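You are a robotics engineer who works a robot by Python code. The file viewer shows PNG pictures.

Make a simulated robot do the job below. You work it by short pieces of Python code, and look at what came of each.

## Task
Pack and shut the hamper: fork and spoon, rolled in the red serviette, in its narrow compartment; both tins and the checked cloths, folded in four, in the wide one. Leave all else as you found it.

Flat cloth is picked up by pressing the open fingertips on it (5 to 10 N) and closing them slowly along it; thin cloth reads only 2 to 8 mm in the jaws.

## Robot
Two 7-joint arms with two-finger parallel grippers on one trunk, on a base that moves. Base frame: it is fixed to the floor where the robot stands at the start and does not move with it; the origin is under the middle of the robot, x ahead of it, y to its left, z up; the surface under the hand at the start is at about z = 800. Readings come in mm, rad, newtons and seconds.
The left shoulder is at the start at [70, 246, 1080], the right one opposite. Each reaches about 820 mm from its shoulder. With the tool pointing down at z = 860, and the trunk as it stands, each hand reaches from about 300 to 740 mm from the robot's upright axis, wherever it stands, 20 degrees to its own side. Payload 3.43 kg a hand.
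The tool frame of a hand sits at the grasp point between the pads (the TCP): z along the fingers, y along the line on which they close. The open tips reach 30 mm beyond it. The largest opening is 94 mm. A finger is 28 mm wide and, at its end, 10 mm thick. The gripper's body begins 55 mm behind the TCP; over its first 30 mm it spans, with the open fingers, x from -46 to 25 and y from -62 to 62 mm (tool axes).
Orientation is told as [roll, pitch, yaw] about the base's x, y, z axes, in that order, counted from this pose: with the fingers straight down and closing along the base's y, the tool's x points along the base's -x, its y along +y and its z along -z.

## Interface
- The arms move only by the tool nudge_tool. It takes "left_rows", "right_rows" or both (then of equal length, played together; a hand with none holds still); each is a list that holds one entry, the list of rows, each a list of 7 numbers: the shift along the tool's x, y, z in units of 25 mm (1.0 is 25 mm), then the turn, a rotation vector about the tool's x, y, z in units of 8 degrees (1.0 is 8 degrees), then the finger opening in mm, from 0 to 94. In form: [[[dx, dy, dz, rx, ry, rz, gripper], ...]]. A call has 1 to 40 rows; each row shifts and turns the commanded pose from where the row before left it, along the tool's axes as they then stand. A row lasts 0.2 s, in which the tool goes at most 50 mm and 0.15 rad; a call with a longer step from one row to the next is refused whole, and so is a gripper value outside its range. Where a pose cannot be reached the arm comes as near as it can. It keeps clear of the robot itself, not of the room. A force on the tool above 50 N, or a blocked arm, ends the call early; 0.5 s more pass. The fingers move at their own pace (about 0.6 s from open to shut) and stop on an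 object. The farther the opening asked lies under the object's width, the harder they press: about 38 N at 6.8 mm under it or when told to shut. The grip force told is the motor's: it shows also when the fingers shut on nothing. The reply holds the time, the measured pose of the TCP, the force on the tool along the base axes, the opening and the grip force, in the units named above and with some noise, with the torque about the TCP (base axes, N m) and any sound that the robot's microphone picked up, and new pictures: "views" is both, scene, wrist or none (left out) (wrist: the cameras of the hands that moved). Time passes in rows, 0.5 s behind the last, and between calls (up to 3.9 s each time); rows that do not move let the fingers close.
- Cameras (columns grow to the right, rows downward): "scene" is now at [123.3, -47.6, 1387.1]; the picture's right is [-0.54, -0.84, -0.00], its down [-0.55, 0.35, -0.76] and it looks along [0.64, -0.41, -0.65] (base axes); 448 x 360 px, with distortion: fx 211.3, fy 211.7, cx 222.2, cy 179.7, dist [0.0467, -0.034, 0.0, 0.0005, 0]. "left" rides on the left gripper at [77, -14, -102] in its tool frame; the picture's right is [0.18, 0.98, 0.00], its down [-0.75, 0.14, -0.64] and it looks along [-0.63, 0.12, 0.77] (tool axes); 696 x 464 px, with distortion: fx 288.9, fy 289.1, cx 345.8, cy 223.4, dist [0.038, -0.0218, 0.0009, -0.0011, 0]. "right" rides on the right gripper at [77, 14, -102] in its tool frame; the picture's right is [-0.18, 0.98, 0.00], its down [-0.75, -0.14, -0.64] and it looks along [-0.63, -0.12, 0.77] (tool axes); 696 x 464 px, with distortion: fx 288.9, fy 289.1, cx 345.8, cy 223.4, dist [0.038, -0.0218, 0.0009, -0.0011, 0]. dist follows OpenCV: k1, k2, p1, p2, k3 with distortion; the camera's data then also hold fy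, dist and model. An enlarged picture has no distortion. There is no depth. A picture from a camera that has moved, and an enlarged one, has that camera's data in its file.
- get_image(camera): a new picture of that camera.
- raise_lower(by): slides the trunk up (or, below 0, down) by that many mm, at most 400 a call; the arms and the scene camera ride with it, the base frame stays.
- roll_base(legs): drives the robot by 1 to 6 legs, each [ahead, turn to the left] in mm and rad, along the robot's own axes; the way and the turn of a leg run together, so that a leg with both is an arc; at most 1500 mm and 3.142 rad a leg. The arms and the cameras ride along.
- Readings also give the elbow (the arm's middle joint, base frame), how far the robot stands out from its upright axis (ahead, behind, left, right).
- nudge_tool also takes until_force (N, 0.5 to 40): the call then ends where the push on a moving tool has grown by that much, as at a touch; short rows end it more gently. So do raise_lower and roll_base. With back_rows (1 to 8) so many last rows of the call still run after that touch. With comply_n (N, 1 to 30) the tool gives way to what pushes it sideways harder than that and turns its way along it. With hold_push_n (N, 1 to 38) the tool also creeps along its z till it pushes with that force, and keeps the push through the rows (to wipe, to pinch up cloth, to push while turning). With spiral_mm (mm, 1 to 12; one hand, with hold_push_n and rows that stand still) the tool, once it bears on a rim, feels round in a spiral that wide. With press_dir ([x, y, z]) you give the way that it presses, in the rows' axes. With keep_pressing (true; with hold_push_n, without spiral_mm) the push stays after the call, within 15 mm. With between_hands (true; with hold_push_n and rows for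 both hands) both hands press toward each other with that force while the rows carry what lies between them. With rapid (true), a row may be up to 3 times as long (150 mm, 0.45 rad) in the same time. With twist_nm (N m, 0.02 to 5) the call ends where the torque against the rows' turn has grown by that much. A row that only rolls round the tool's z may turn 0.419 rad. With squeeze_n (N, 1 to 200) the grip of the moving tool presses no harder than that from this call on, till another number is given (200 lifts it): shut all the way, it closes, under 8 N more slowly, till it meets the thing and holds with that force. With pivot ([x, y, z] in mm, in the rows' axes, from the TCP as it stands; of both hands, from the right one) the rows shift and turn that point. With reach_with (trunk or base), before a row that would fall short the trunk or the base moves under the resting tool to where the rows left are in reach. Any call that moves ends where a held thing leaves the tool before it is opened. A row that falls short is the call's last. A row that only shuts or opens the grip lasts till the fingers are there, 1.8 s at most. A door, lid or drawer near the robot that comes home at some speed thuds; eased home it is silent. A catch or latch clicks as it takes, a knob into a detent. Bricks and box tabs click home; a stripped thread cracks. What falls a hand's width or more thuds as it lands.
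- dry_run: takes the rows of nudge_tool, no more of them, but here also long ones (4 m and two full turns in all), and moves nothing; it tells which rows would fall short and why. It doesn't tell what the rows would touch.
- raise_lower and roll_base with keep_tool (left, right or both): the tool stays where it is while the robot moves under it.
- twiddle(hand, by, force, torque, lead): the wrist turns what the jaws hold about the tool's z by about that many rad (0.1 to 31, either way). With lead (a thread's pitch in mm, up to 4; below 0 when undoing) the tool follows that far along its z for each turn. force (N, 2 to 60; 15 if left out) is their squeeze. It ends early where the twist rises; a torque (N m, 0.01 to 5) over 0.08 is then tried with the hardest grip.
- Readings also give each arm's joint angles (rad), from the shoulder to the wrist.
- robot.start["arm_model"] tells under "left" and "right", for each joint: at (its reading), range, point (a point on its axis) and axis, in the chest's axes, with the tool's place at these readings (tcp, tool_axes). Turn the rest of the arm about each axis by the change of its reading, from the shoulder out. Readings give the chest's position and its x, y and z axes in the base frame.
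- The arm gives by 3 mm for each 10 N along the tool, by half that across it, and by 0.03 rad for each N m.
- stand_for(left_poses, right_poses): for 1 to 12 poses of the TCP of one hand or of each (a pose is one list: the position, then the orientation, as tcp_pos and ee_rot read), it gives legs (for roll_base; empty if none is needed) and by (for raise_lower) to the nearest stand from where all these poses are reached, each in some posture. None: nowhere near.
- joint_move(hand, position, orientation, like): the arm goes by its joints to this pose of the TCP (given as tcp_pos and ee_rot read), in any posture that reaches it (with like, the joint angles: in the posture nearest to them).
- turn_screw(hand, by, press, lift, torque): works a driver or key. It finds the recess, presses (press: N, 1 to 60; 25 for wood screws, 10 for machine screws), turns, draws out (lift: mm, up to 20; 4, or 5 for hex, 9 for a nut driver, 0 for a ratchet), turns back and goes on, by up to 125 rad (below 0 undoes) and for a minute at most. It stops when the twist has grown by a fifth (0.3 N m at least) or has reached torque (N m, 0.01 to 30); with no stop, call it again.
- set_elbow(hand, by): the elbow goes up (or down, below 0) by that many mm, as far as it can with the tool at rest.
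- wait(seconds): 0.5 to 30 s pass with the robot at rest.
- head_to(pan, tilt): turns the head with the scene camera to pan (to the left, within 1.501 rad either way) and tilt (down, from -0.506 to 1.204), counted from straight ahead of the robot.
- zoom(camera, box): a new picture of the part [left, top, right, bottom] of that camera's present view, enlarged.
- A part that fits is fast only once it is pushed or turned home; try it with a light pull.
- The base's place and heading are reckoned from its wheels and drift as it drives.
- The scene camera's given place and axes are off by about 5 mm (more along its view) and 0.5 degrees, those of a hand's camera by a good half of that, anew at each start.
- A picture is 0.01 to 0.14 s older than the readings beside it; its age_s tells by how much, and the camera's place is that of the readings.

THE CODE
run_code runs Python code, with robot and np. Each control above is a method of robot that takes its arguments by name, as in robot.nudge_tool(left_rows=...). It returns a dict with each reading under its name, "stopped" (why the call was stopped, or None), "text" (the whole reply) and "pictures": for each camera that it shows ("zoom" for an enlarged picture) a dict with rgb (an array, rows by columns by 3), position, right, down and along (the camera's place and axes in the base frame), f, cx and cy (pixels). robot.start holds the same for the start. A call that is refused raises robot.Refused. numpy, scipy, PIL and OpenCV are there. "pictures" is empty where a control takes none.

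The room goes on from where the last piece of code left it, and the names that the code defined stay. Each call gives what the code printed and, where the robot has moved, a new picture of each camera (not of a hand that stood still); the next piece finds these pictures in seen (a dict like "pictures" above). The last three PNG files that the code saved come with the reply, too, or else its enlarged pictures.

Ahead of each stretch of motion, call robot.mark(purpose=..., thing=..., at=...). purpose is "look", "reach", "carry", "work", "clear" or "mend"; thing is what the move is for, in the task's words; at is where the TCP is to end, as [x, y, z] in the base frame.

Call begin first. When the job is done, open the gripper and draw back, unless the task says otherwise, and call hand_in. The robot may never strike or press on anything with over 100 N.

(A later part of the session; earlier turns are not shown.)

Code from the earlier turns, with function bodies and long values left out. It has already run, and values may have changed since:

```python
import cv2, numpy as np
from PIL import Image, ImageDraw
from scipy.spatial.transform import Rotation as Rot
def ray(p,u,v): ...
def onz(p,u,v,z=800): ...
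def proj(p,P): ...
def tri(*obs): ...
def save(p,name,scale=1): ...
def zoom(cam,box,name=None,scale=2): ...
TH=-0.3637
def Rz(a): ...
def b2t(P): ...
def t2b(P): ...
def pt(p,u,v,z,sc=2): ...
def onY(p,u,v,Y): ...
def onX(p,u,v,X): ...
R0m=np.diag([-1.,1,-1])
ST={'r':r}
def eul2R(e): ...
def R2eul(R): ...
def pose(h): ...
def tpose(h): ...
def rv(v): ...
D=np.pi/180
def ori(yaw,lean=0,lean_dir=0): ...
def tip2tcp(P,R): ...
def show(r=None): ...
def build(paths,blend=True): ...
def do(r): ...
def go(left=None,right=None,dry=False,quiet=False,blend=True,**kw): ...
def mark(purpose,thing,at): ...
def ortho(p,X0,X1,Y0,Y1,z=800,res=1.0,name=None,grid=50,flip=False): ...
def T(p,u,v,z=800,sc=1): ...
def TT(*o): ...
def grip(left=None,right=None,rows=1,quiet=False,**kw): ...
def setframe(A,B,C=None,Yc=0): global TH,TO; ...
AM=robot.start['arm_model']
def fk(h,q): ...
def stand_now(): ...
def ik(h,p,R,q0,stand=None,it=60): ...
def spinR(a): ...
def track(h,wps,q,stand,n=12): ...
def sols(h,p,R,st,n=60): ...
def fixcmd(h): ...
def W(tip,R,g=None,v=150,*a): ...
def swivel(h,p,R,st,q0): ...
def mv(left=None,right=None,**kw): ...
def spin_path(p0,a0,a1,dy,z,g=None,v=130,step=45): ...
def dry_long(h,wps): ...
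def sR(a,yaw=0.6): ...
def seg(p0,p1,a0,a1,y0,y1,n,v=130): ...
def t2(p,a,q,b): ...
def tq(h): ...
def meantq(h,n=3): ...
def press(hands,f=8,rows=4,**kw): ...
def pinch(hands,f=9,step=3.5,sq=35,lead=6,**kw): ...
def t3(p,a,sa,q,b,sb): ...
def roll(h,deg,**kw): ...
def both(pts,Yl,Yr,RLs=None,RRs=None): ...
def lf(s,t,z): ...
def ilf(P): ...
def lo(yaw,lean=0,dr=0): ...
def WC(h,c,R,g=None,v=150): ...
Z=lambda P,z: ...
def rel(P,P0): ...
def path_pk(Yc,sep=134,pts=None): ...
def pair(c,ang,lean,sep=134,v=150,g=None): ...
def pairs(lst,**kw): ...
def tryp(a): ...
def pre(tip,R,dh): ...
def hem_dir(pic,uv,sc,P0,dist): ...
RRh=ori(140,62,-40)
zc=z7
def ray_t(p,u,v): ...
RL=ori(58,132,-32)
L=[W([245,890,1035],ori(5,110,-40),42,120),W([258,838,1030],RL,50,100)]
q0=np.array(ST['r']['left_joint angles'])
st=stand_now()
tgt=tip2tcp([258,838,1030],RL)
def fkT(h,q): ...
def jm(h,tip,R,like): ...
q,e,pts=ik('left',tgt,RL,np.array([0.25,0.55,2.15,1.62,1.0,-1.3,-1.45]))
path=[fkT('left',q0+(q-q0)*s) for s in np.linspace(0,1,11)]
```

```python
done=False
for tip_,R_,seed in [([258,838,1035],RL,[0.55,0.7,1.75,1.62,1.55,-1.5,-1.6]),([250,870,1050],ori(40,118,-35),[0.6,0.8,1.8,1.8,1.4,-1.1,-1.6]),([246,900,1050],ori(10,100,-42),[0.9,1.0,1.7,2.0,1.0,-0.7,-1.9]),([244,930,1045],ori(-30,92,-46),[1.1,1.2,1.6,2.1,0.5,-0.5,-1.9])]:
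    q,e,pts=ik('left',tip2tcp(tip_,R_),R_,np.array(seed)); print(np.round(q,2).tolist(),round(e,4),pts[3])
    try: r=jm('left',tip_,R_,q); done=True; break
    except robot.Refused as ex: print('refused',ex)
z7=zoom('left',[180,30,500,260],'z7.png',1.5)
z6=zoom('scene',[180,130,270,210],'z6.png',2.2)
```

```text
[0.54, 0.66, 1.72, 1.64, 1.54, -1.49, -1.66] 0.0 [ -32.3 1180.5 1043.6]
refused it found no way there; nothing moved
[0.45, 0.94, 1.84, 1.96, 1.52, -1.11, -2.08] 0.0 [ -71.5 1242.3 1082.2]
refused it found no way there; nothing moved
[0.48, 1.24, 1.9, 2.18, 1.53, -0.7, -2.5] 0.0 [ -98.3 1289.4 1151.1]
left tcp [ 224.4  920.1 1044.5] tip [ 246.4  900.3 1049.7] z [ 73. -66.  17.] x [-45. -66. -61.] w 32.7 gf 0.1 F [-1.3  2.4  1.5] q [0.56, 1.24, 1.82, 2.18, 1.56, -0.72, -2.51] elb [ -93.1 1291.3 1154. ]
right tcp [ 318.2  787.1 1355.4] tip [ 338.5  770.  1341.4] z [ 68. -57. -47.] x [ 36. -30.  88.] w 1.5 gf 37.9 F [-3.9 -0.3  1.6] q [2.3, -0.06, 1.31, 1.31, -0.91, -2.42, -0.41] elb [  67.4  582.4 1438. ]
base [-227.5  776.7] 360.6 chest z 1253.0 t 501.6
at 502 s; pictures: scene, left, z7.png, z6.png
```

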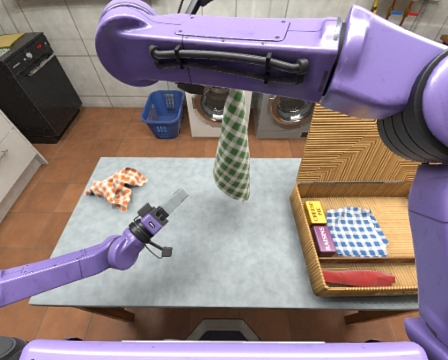

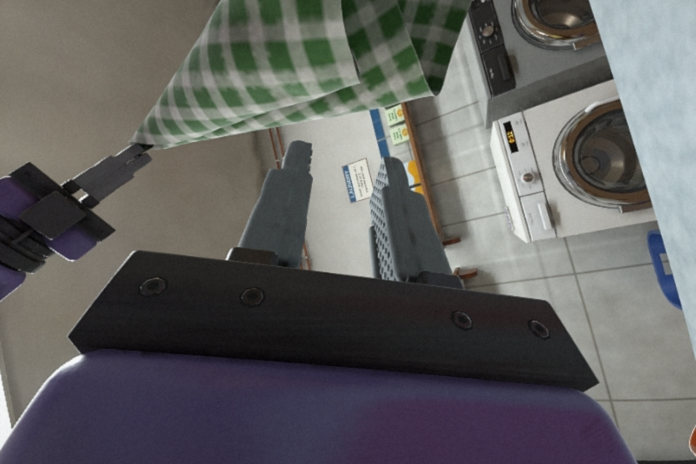

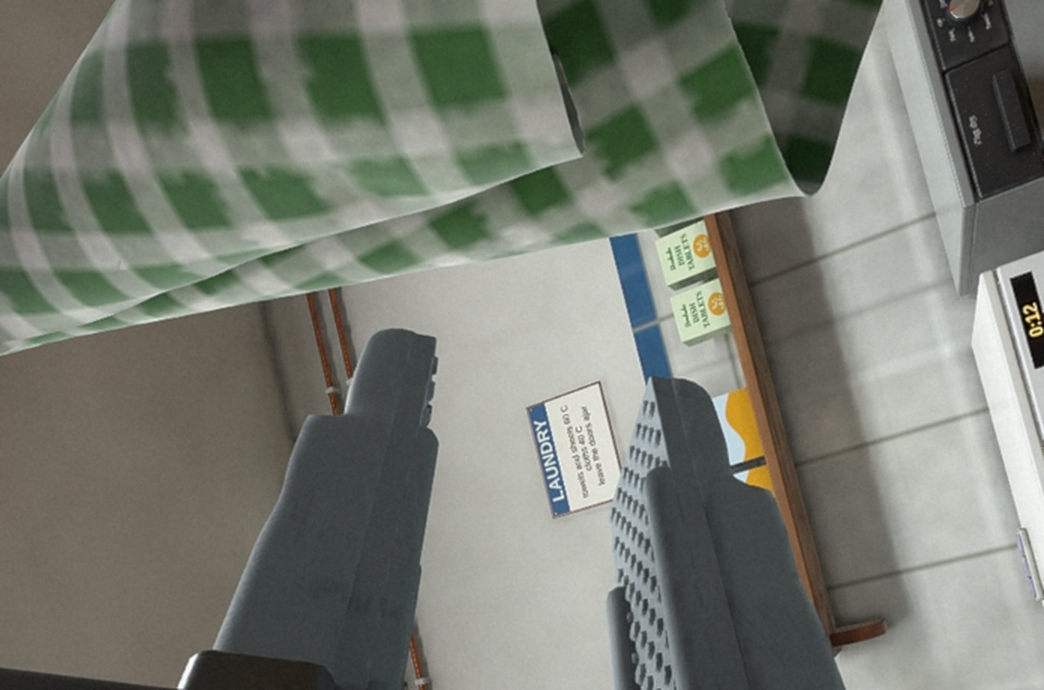

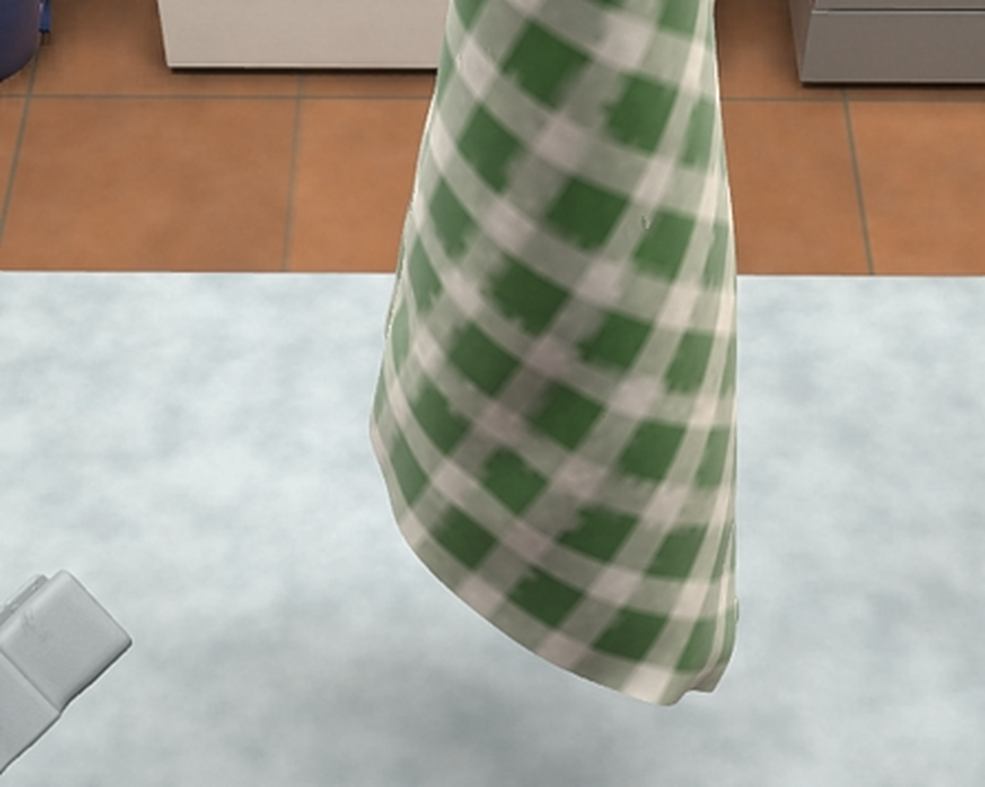

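```python
z8=zoom('left',[290,0,420,110],'z8.png',1.4)
print('fold',t3(zc,(410,280),1.5,z7,(583,152),1.5))
print('tip',t3(zc,(390,262),1.5,z7,(555,55),1.5))
print('far lobe',t3(zc,(657,140),1.5,z7,(815,192),1.5))
print('sq',t3(zc,(290,308),1.5,z7,(468,55),1.5),t3(zc,(352,335),1.5,z7,(495,150),1.5))
im=Image.fromarray(zc['rgb']).crop((190,120,330,260)).resize((840,840),Image.LANCZOS); im.save('c.png')
```

```text
fold (array([ 307.7,  825.1, 1045.3]), [1.4, 1.4])
tip (array([ 328.8,  786.2, 1052.4]), [1.1, 1.1])
far lobe (array([ 434.1,  808.6, 1003.3]), [1.3, 1.3])
sq (array([ 272.4,  814.1, 1054.8]), [0.7, 0.7]) (array([ 285.9,  827.3, 1059.3]), [0.8, 0.8])
at 502 s; pictures: z8.png, c.png
```

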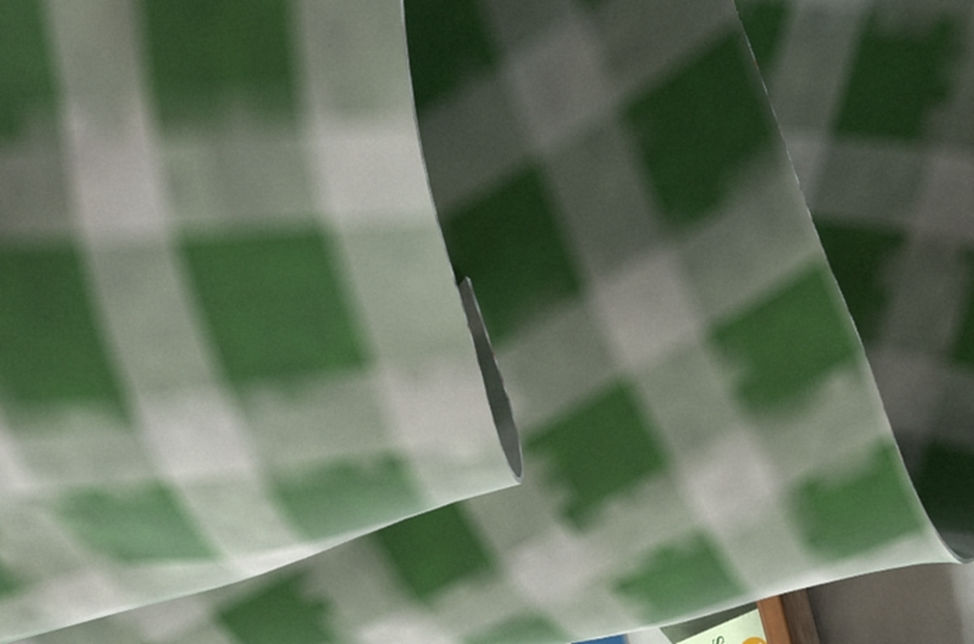

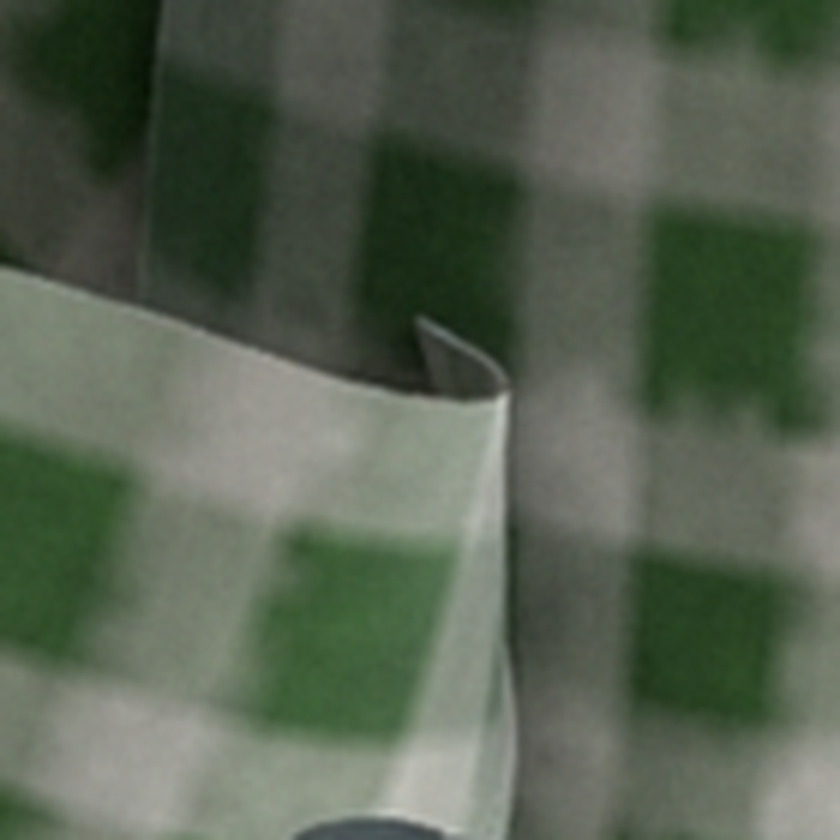

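```python
RL=ori(120,160,-60)
p,R=tpose('right'); tipR=p+30*R[:,2]
L=[W([265,872,1075],ori(60,125,-50),30,120),W([316,808,1112],RL,30,100)]
Rr=[W(tipR+[0,0,60],RRh,0,100),W(tipR+[0,0,90],RRh,0,60)]
print(tryp(dict(left=L,right=Rr)))
dry_long('left',L+[W([325,792,1171],RL)])
mark('reach','green checked cloth (second corner)',[320,800,1143])
r=mv(left=L,right=Rr)
z7=zoom('left',[200,0,520,260],'z7.png',1.5)
z6=zoom('scene',[180,100,280,200],'z6.png',2.2)
```

```text
dry 26 rows: ['every row is in reach']

['every row is in reach']
left tcp [ 310.2  817.1 1083.4] tip [ 315.3  808.2 1111.6] z [ 17. -30.  94.] x [-47.  81.  34.] w 29.6 gf 0.1 F [-2.5  0.5 -0.3] q [0.73, 0.22, 1.88, 0.97, 1.37, -1.97, 0.92] elb [  40.3 1064.7 1046. ]
right tcp [ 317.2  786.8 1445.7] tip [ 337.5  769.8 1431.7] z [ 68. -57. -47.] x [ 36. -30.  88.] w 1.5 gf 38.5 F [-3.8 -0.5  1.2] q [2.41, -0.13, 1.34, 1.05, -0.86, -2.44, -0.64] elb [  41.4  602.1 1460. ]
base [-227.5  776.7] 360.6 chest z 1253.7 t 507.3
>> left joints allow a turn about the tool's z of: [4.014, -2.094]
>> right joints allow a turn about the tool's z of: [2.443, -2.618]
at 507 s; pictures: scene, right, left, z7.png, z6.png
```

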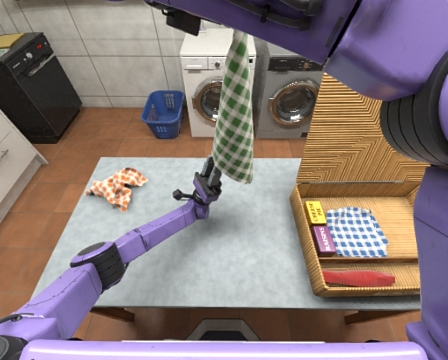

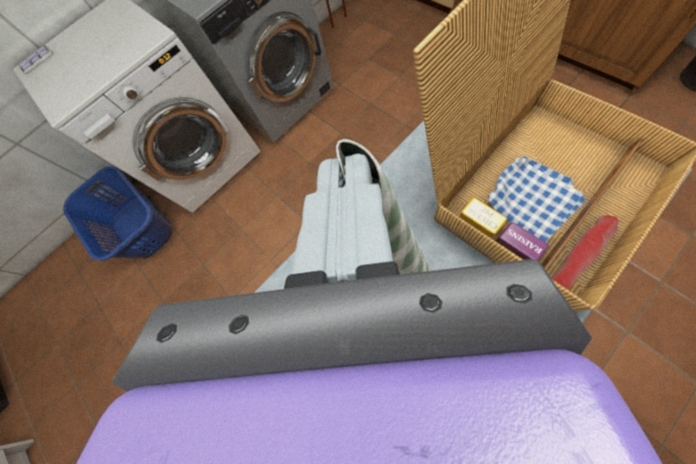

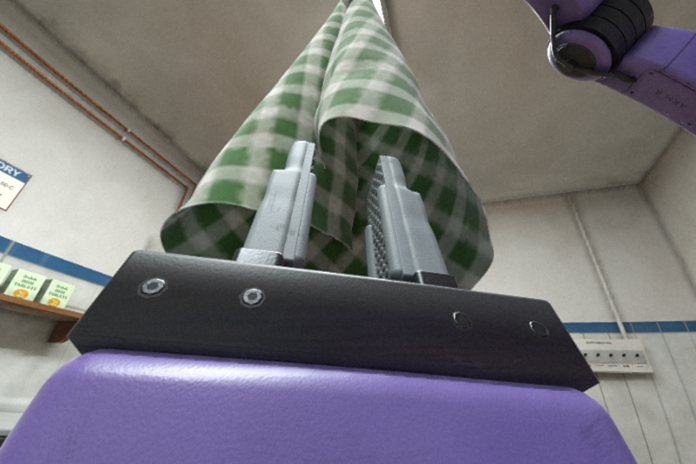

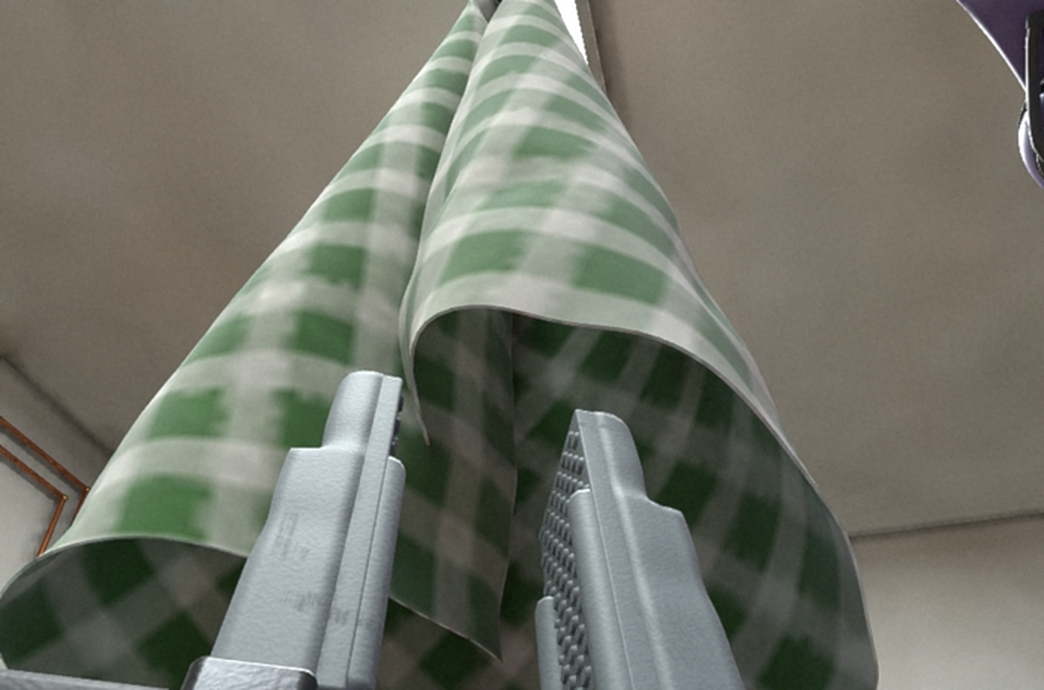

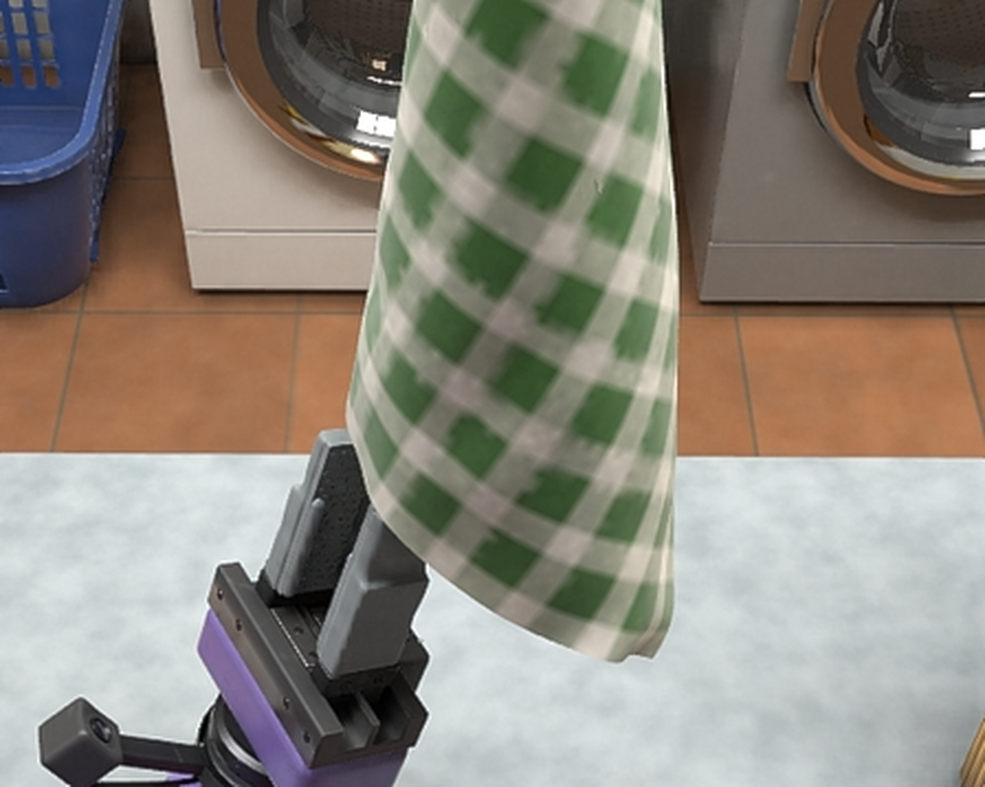

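```python
p,R=tpose('left'); tip=p+30*R[:,2]
z8=zoom('left',[280,90,400,200],'z8.png',1.4)
for uv,z in [((428,443),1142),((415,400),1140),((411,360),1138),((425,322),1136),((470,305),1134),((600,328),1132),((502,660),1102),((392,598),1100)]:
    P=np.array(T(z7,uv[0]/1.5,uv[1]/1.5,z=z)); print(uv,P,R.T@(P-tip))
```

```text
(428, 443) [ 339.8  787.6 1142. ] [-17.9 -11.   38.8]
(415, 400) [ 335.7  803.9 1140. ] [ -3.3 -15.6  31.4]
(411, 360) [ 330.5  816.7 1138. ] [  8.8 -17.5  24.9]
(425, 322) [ 322.8  826.5 1136. ] [ 19.7 -15.7  18.8]
(470, 305) [ 312.1  829.2 1134. ] [26.2 -7.8 14.3]
(600, 328) [ 289.9  818.6 1132. ] [27.4 16.8 11.8]
(502, 660) [ 333.  745. 1102.] [-63.   16.4  12.7]
(392, 598) [ 345.2  785.  1100. ] [-36.9 -14.3   1.1]
at 507 s; pictures: z8.png
```

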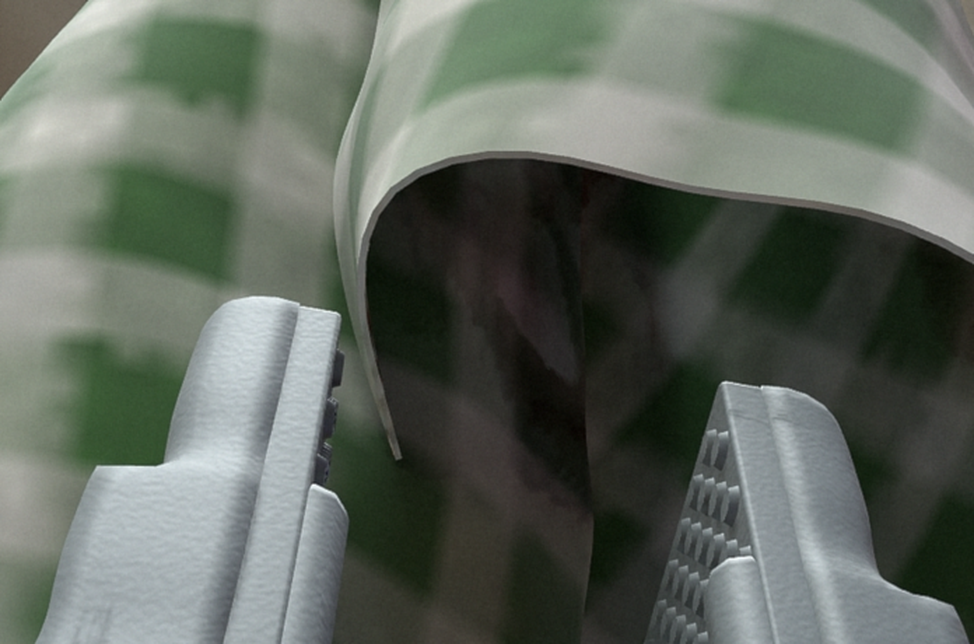

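```python
tip0=tip.copy(); R0=R.copy()
r=mv(left=[W(tip0+R0@np.array([1,-14,10]),RL,22,40),W(tip0+R0@np.array([2,-14,60]),RL,22,50)])
z8=zoom('left',[260,60,440,240],'z8.png',1.4)
```

```text
left tcp [ 331.   807.7 1139.6] tip [ 336.1  798.8 1167.8] z [ 17. -30.  94.] x [-47.  81.  34.] w 22.8 gf 0.1 F [-1.9  0.3 -1.2] q [0.83, 0.25, 1.87, 1.07, 1.37, -1.8, 0.81] elb [  57.5 1072.8 1066. ]
right tcp [ 317.3  786.7 1445.6] tip [ 337.6  769.6 1431.6] z [ 68. -57. -47.] x [ 36. -30.  88.] w 1.5 gf 37.9 F [-3.4  0.1  1.2] q [2.41, -0.13, 1.34, 1.05, -0.86, -2.44, -0.63] elb [  41.4  602.1 1460. ]
base [-227.5  776.7] 360.6 chest z 1253.7 t 509.5
>> left joints allow a turn about the tool's z of: [3.84, -2.094]
at 509 s; pictures: scene, left, z8.png
```

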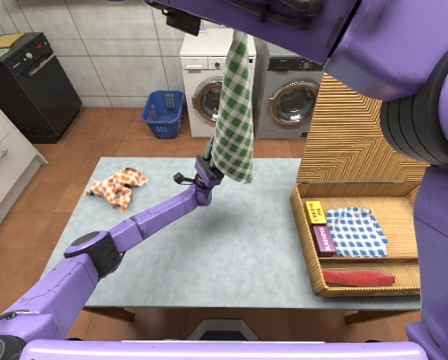

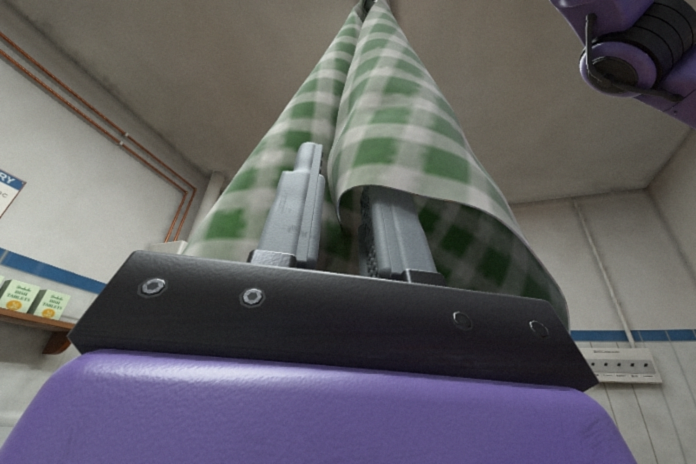

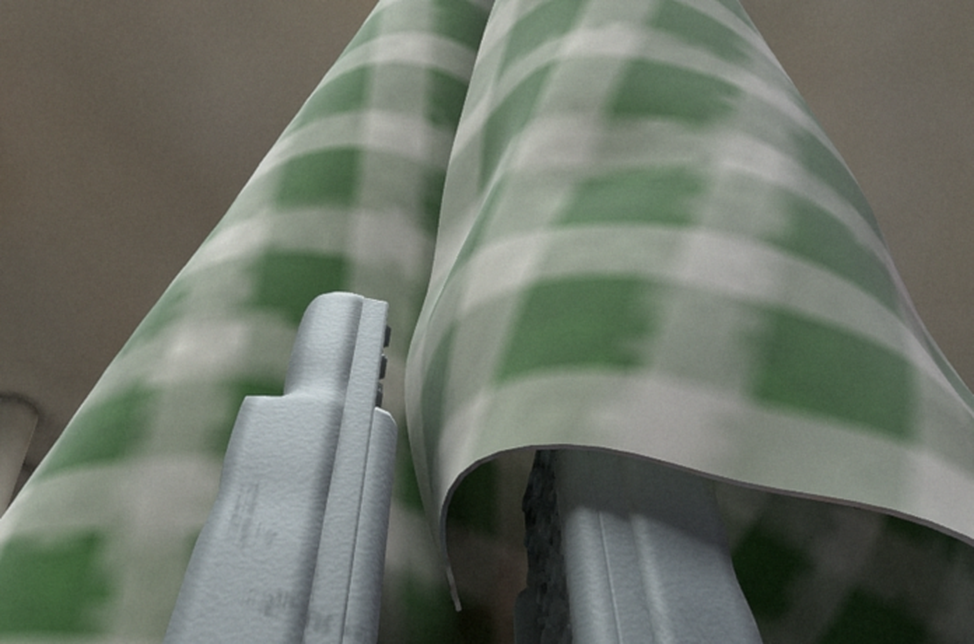

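```python
p,R=tpose('left'); tip=p+30*R[:,2]
P,e=t3(z7,(428,443),1.5,z8,(458,610),1.4); loc=R.T@(P-tip); print(P,e,loc)
if abs(loc[0]+19)<6 and abs(loc[2]+22)<7:
    mark('work','green checked cloth (take second corner)',p)
    r=grip(left=0,squeeze_n=35,rows=2)
    z9=zoom('left',[260,60,440,240],'z9.png',1.4)
```

```text
[ 341.7  784.9 1144.7] [0.3, 0.3] [-21.9   2.3 -16.6]
left tcp [ 331.2  807.8 1139.6] tip [ 336.4  798.9 1167.8] z [ 17. -30.  94.] x [-47.  81.  34.] w 6.1 gf 38.0 F [-1.9  0.2 -0.8] q [0.83, 0.25, 1.87, 1.07, 1.37, -1.8, 0.82] elb [  57.5 1072.8 1066. ]
right tcp [ 317.2  786.7 1445.6] tip [ 337.5  769.7 1431.6] z [ 68. -57. -47.] x [ 36. -30.  88.] w 1.5 gf 37.8 F [-3.6 -0.3  1.1] q [2.41, -0.13, 1.34, 1.05, -0.86, -2.44, -0.63] elb [  41.4  602.1 1460. ]
base [-227.5  776.7] 360.6 chest z 1253.7 t 510.2
>> left_mean force: [1.56, -1.3, -1.04]
>> right_mean force: [3.42, -1.41, 1.19]
>> left joints allow a turn about the tool's z of: [3.84, -2.094]
at 510 s; pictures: scene, left, z9.png
```

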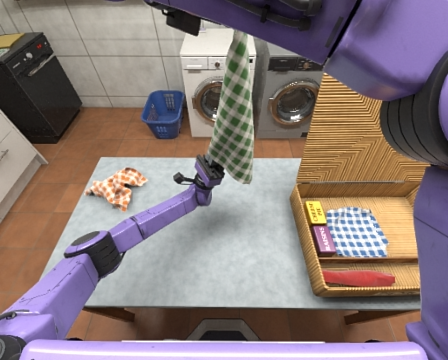

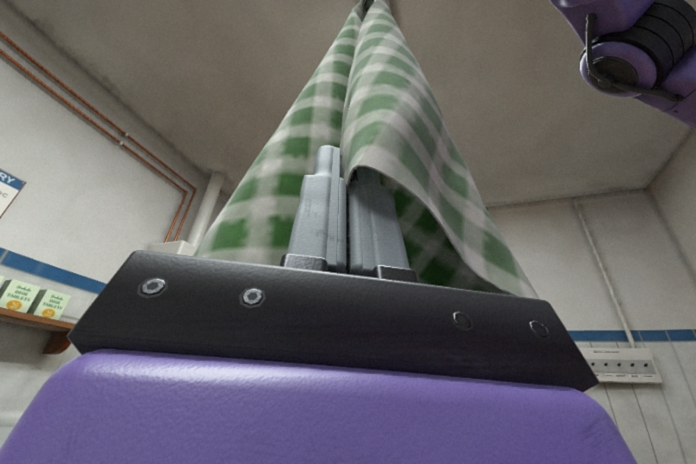

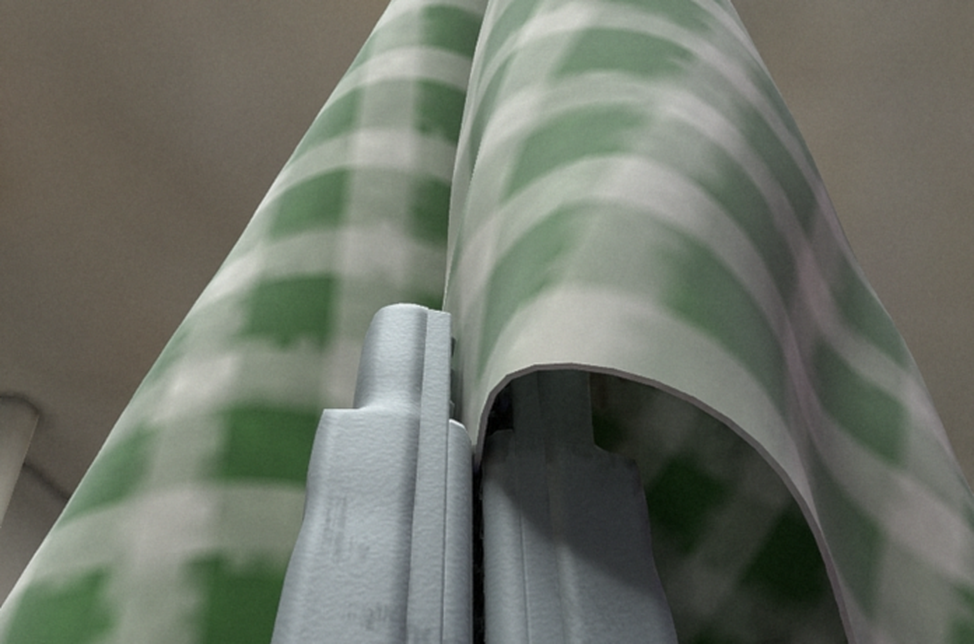

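```python
RL=ori(-90,88,-90); RR=ori(-90,42,90)
L=[W([305,855,1190],ori(170,140,-68),0,150),W([265,895,1225],ori(222,112,-80),0,150),W([235,915,1245],RL,0,150)]
Rr=[W([315,735,1375],ori(65,35,-55),0,150),W([275,690,1305],ori(-15,12,20),0,150),W([235,650,1245],RR,0,150)]
print(tryp(dict(left=L,right=Rr)))
mark('work','green checked cloth (spread it)',Rr[-1][0])
r=mv(left=L,right=Rr)
z5=zoom('scene',[110,40,340,260],'z5.png',2.2)
```

```text
dry 34 rows: ['left hand would fall short: row 22, 23, 24, 25, 26, 27, 28, 29, 30, 31, 32, 33 (row 22: joint 7 at its end (1 is at the shoulder); short by 3.0 mm and 0.07 rad; another posture of the arm reaches the last pose; with reach_with the robot looks for a place from which the rows are in reach)']

dry 34 rows: ['left hand would fall short: row 22, 23, 24, 25, 26, 27, 28, 29, 30, 31, 32, 33 (row 22: joint 7 at its end (1 is at the shoulder); short by 3.0 mm and 0.07 rad; another posture of the arm reaches the last pose; with reach_with the robot looks for a place from which the rows are in reach)']

Traceback (most recent call last):
  File "code184", line 6, in <module>
    r=mv(left=L,right=Rr)
  File "code39", line 7, in mv
    print(b.getvalue()); raise RuntimeError('not in reach')
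                         ^^^^^^^^^^^^^^^^^^^^^^^^^^^^^^^^^^
RuntimeError: not in reach
at 515 s; pictures: scene
```

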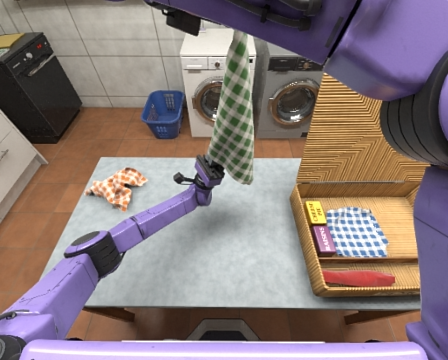

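```python
cands={
'a':[ori(140,125,-70),ori(180,80,-80),ori(270,70,-90)],
'b':[ori(120,120,-70),ori(160,70,-85),ori(270,65,-90)],
'c':[ori(150,130,-70),ori(200,90,-85),ori(270,75,-90)],
'd':[ori(130,120,-75),ori(170,60,-90),ori(270,80,-90)]}
for k,Rs in cands.items():
    L=[W([305,860,1200],Rs[0],0,150),W([265,900,1235],Rs[1],0,150),W([235,915,1245],Rs[2],0,150)]
    print(k,tryp(dict(left=L,right=Rr))[:200])
```

```text
a dry 35 rows: ['left hand would fall short: row 25, 26, 27, 28, 29, 30, 31, 32, 33, 34, 35 (row 25: joint 7 at its end (1 is at the shoulder); short by 1.0 mm and 0.07 rad; another posture of the arm r
b dry 37 rows: ['left hand would fall short: row 26, 27, 28, 29, 30, 31, 32, 33, 34, 35, 36, 37 (row 26: joint 7 at its end (1 is at the shoulder); short by 1.0 mm and 0.07 rad; another posture of the a
c dry 34 rows: ['left hand would fall short: row 23, 24, 25, 26, 27, 28, 29, 30, 31, 32, 33 (row 23: joint 7 at its end (1 is at the shoulder); short by 4.0 mm and 0.14 rad; another posture of the arm r
d dry 36 rows: ['left hand would fall short: row 24, 25, 26, 27, 28, 29, 30, 31, 32, 33, 34, 35, 36 (row 24: joint 7 at its end (1 is at the shoulder); short by 2.0 mm and 0.122 rad; another posture of
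at 516 s; pictures: scene
```

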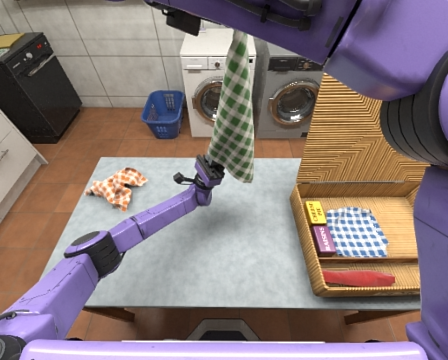

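```python
RL=ori(-90,85,-90)
L=[W([305,855,1190],ori(55,140,-68),0,150),W([265,895,1225],ori(-20,112,-80),0,150),W([235,915,1245],RL,0,150)]
print([np.round((w[1][:,1]),2) for w in L])
r=mv(left=L,right=Rr)
z5=zoom('scene',[110,40,340,260],'z5.png',2.2)
```

```text
[array([-0.3, -0.8, -0.5]), array([ 0.6, -0.2, -0.8]), array([ 1.,  0., -0.])]
left tcp [ 234.9  944.4 1246.8] tip [ 234.9  914.5 1244.3] z [  -0. -100.   -8.] x [   0.    8. -100.] w 4.9 gf 37.9 F [0.  2.5 0. ] q [1.41, 1.29, 1.77, 1.92, 0.14, -1.15, -1.13] elb [ -57.7 1298.2 1243. ]
right tcp [ 234.7  629.4 1267.7] tip [ 234.6  649.6 1245.4] z [ -0.  67. -74.] x [-0. 74. 67.] w 1.5 gf 37.9 F [0.3 3.7 0. ] q [2.93, 0.58, 0.27, 1.88, 0.48, -1.24, 2.01] elb [ -69.2  383.3 1489. ]
base [-227.5  776.7] 360.6 chest z 1253.5 t 523.3
>> left joints allow a turn about the tool's z of: [2.094, -4.363]
>> right joints allow a turn about the tool's z of: [1.047, -5.934]
at 523 s; pictures: scene, right, left, z5.png
```

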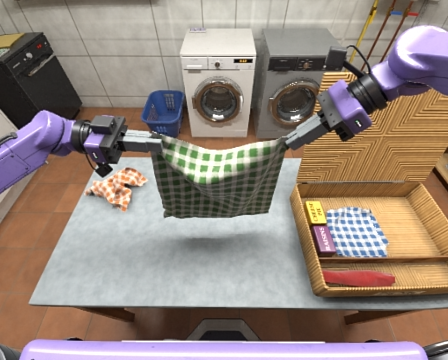

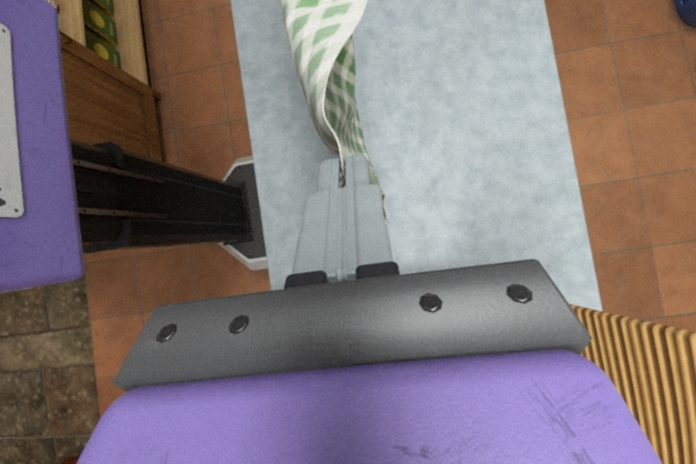

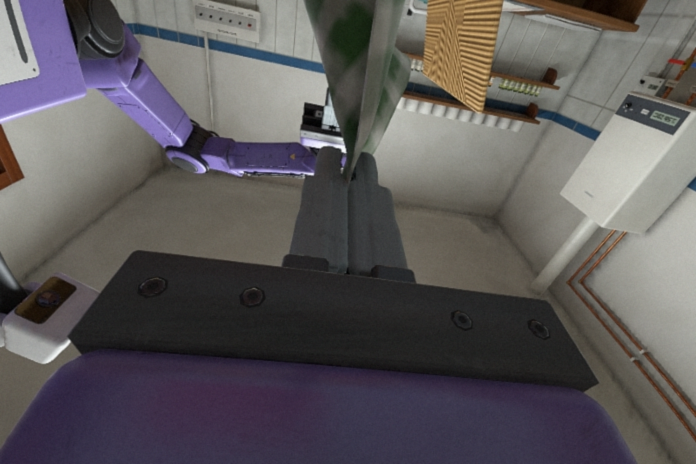

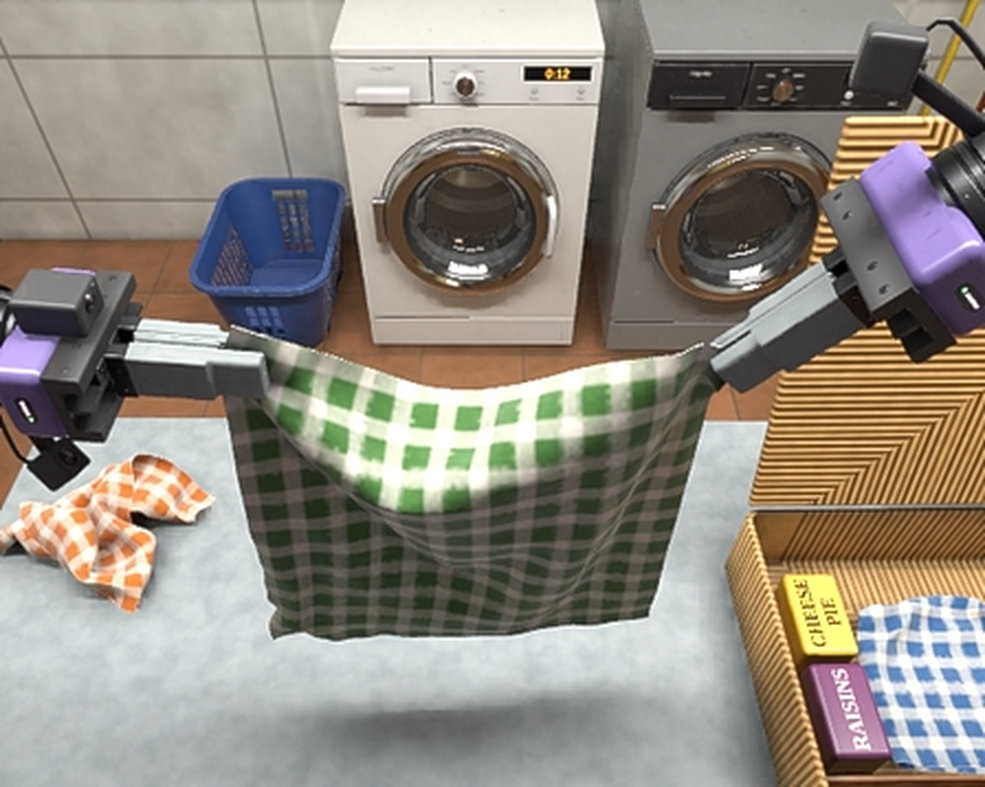

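```python
z5=zoom('scene',[140,115,300,235],'z5.png',2.4)
pl=robot.get_image(camera='left')['pictures']['left']
ps=robot.get_image(camera='scene')['pictures']['scene']
XX,ZZ=np.meshgrid(np.arange(1000,580,-0.45),np.arange(1300,880,-0.45))
uv=proj(z5,t2b(np.stack([np.full(XX.size,235.),XX.ravel(),ZZ.ravel()],1))).reshape(*XX.shape,2).astype(np.float32)
im=Image.fromarray(cv2.remap(z5['rgb'],uv[...,0],uv[...,1],cv2.INTER_CUBIC)); d=ImageDraw.Draw(im,'RGBA')
for Y in range(600,1000,50): d.line([((1000-Y)/.45,0),((1000-Y)/.45,im.height)],fill=(0,0,0,70)); d.text(((1000-Y)/.45+2,2),str(Y),fill=(255,255,0,255))
for Zz in range(900,1300,50): d.line([(0,(1300-Zz)/.45),(im.width,(1300-Zz)/.45)],fill=(0,0,0,70)); d.text((2,(1300-Zz)/.45),str(Zz),fill=(255,255,0,255))
im.save('o.png')
```

```text
at 526 s; pictures: z5.png, o.png
```

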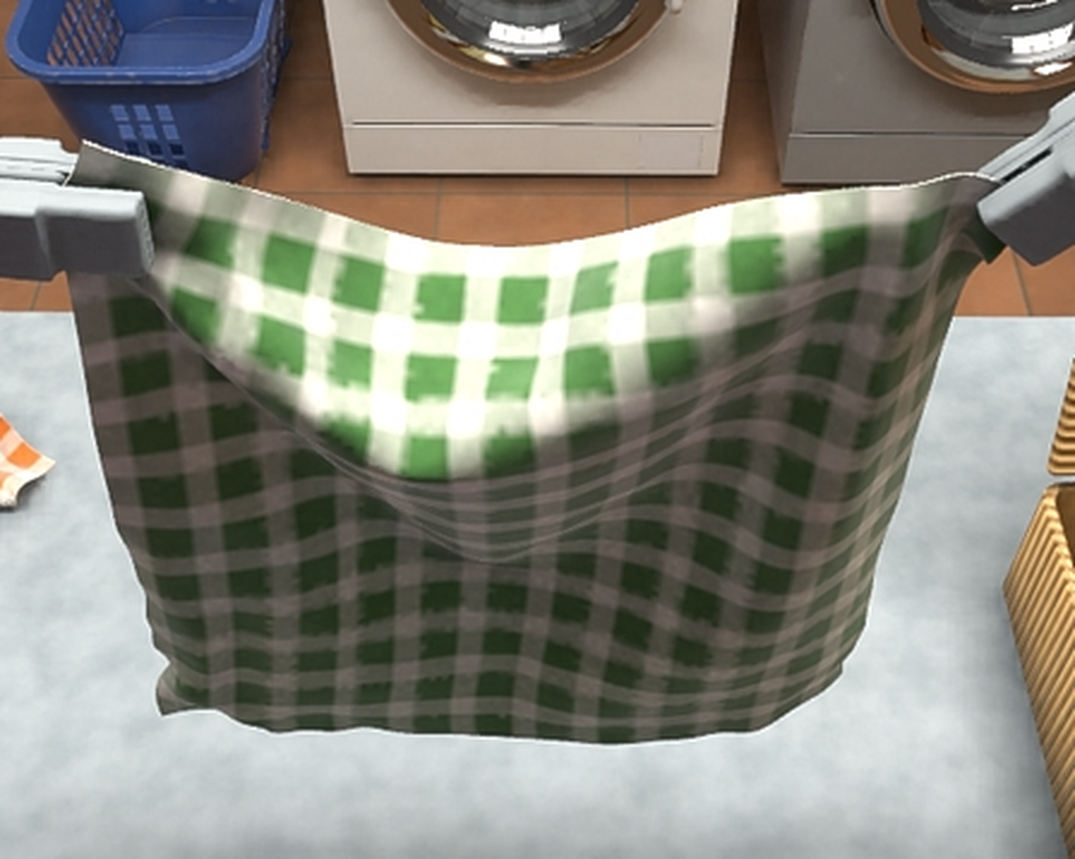

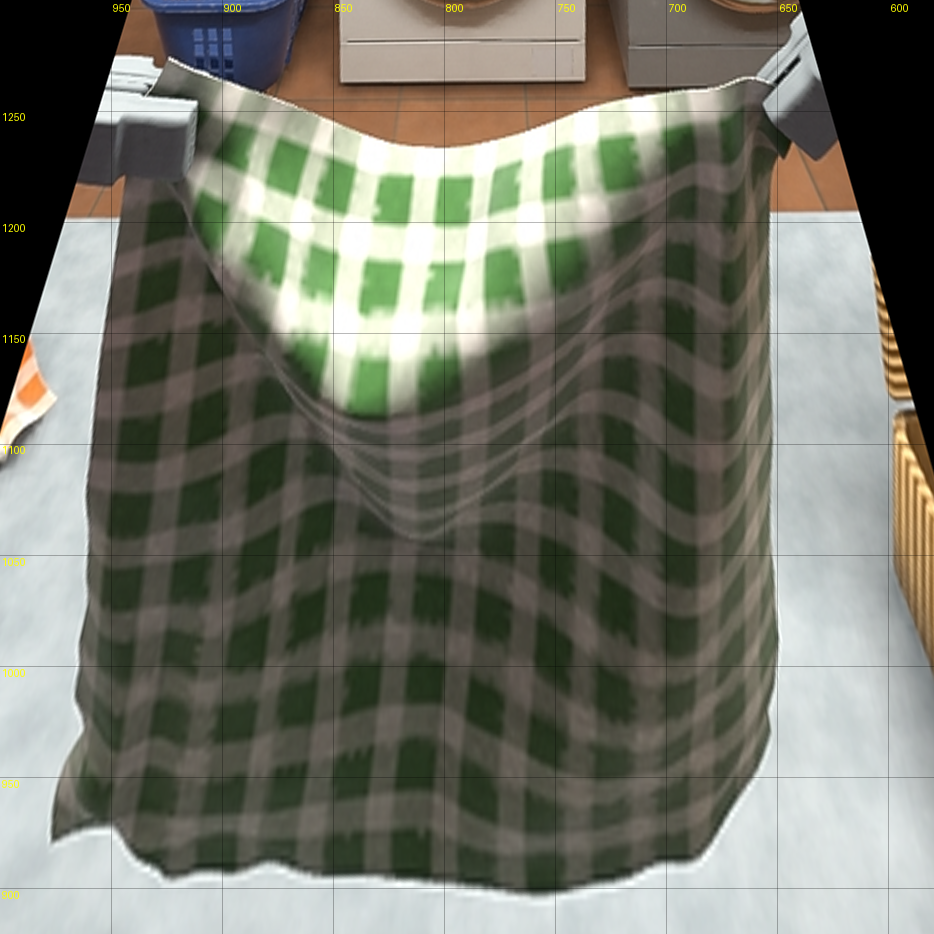

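```python
LF={'O':np.array([200.,812.]),'a':0.}
CO={'left':np.array([-24.,0,-14]),'right':np.array([0.,0,-25])}
cl,cr=166,-166
RL=ori(-90,88,-90); RR=ori(-90,42,90)
L=[WC('left',lf(0,cl,1272),RL,None,90)]; Rr=[WC('right',lf(0,cr,1272),RR,None,90)]
mark('work','green checked cloth (lay it down)',Rr[0][0]-[0,0,110])
r=mv(left=L,right=Rr,quiet=True)
r=do(robot.raise_lower(by=-110)); ST['cmd']={}; show()
z5=zoom('scene',[100,80,320,270],'z5.png',2.2)
```

```text
left tcp [ 198.7  994.3 1138.9] tip [ 198.8  964.3 1137.9] z [   0. -100.   -3.] x [   0.    3. -100.] w 4.9 gf 38.0 F [-0.2  2.7  0.7] q [1.32, 1.49, 1.84, 1.99, 0.29, -1.28, -1.17] elb [-111.1 1312.7 1138. ]
right tcp [ 199.1  642.5 1167.3] tip [ 199.1  662.6 1145. ] z [ -0.  67. -74.] x [-1. 74. 67.] w 1.5 gf 37.6 F [-0.   4.   0.7] q [2.96, 0.79, 0.43, 2.0, 0.22, -1.21, 2.27] elb [ -83.   337.9 1348. ]
base [-227.5  776.7] 360.6 chest z 1143.0 t 529.9
at 530 s; pictures: scene, right, left, z5.png
```

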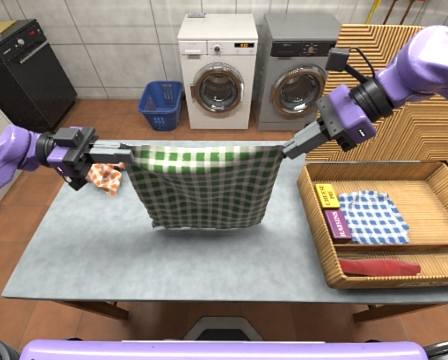

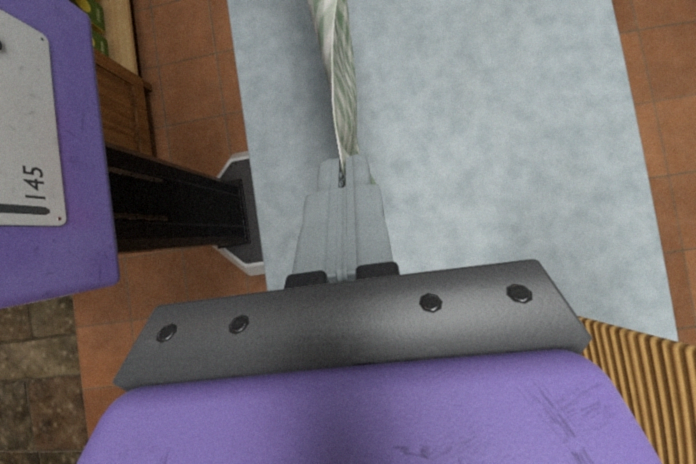

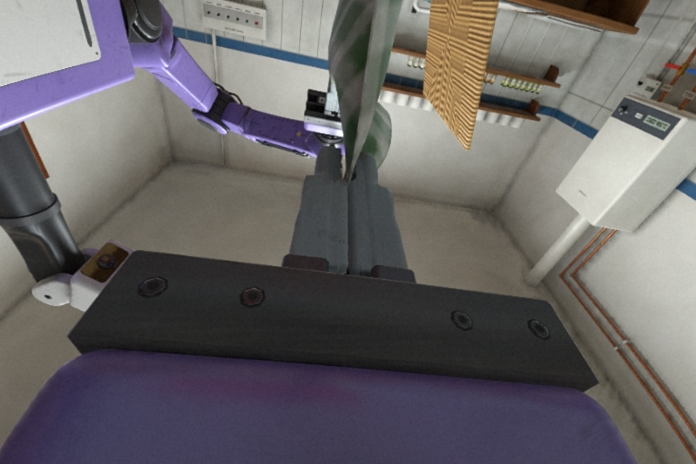

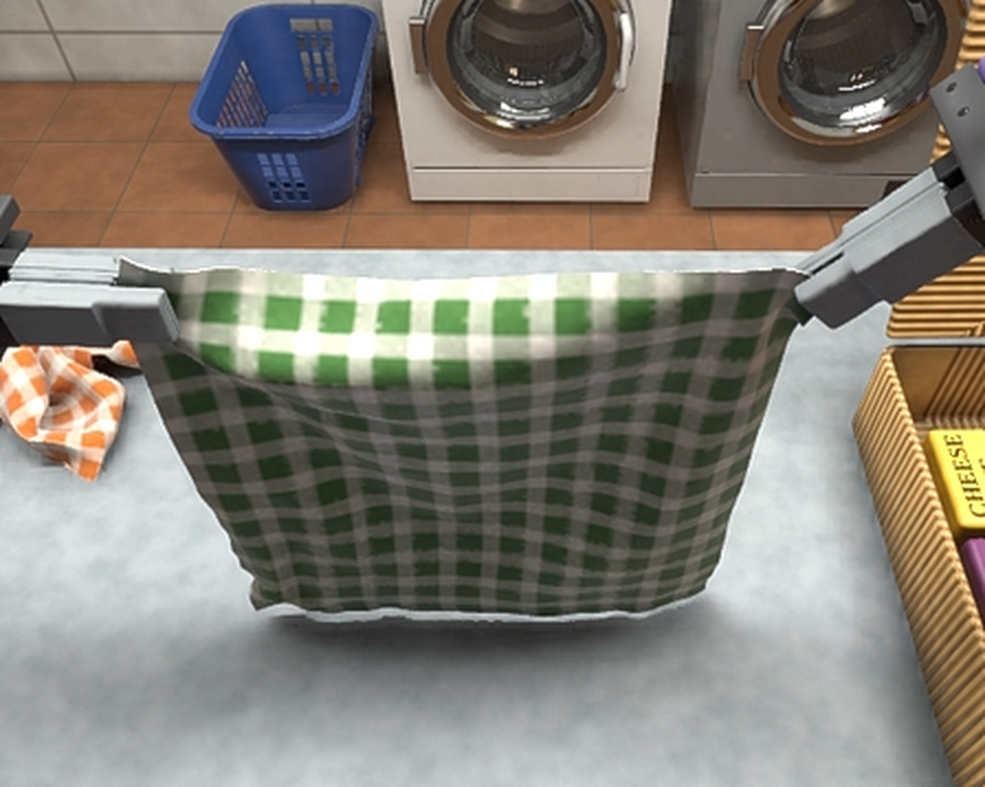

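```python
pts=[(22,1138,100),(65,1090,120),(200,950,140)]
RLs=[ori(-90,85,-90),ori(-95,78,-90),ori(-110,65,-92)]
RRs=[ori(-88,40,85),ori(-80,38,72),ori(-65,35,50)]
L=[WC('left',lf(s,cl,z),R,None,v) for (s,z,v),R in zip(pts,RLs)]
Rr=[WC('right',lf(s,cr,z),R,None,v) for (s,z,v),R in zip(pts,RRs)]
RLf=ori(-192,48,-102); RRf=ori(-45,43,45)
dry_long('left',L+[WC('left',lf(135,cl,915),ori(-140,55,-95)),WC('left',lf(70,cl,875),ori(-175,50,-100)),WC('left',lf(0,cl,826),RLf)])
dry_long('right',Rr+[WC('right',lf(135,cr,915),ori(-55,38,48)),WC('right',lf(70,cr,875),ori(-48,42,45)),WC('right',lf(0,cr,835),RRf)])
mark('work','green checked cloth (lay it down)',Rr[-1][0])
r=mv(left=L,right=Rr)
z5=zoom('scene',[120,120,310,260],'z5.png',2.4)
```

```text
['every row is in reach']
['every row is in reach']
left tcp [ 408.7 1001.7  935.6] tip [407.8 974.6 922.9] z [ -3. -91. -42.] x [ 33.  39. -86.] w 4.9 gf 38.1 F [-0.9  2.   0.2] q [1.32, 0.61, 1.67, 0.7, 0.01, -1.75, -1.5] elb [  85.3 1170.3 1082. ]
right tcp [397.2 643.6 952. ] tip [408.1 656.9 927.4] z [ 36.  44. -82.] x [-47.  85.  25.] w 1.5 gf 37.9 F [-0.6  3.1  0.4] q [2.19, 0.51, 0.57, 1.58, -0.46, -0.5, 1.6] elb [  77.1  408.7 1273. ]
base [-227.5  776.7] 360.6 chest z 1142.7 t 533.7
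>> left joints allow a turn about the tool's z of: [1.571, -4.712]
>> right joints allow a turn about the tool's z of: [2.443, -5.061]
at 534 s; pictures: scene, right, left, z5.png
```

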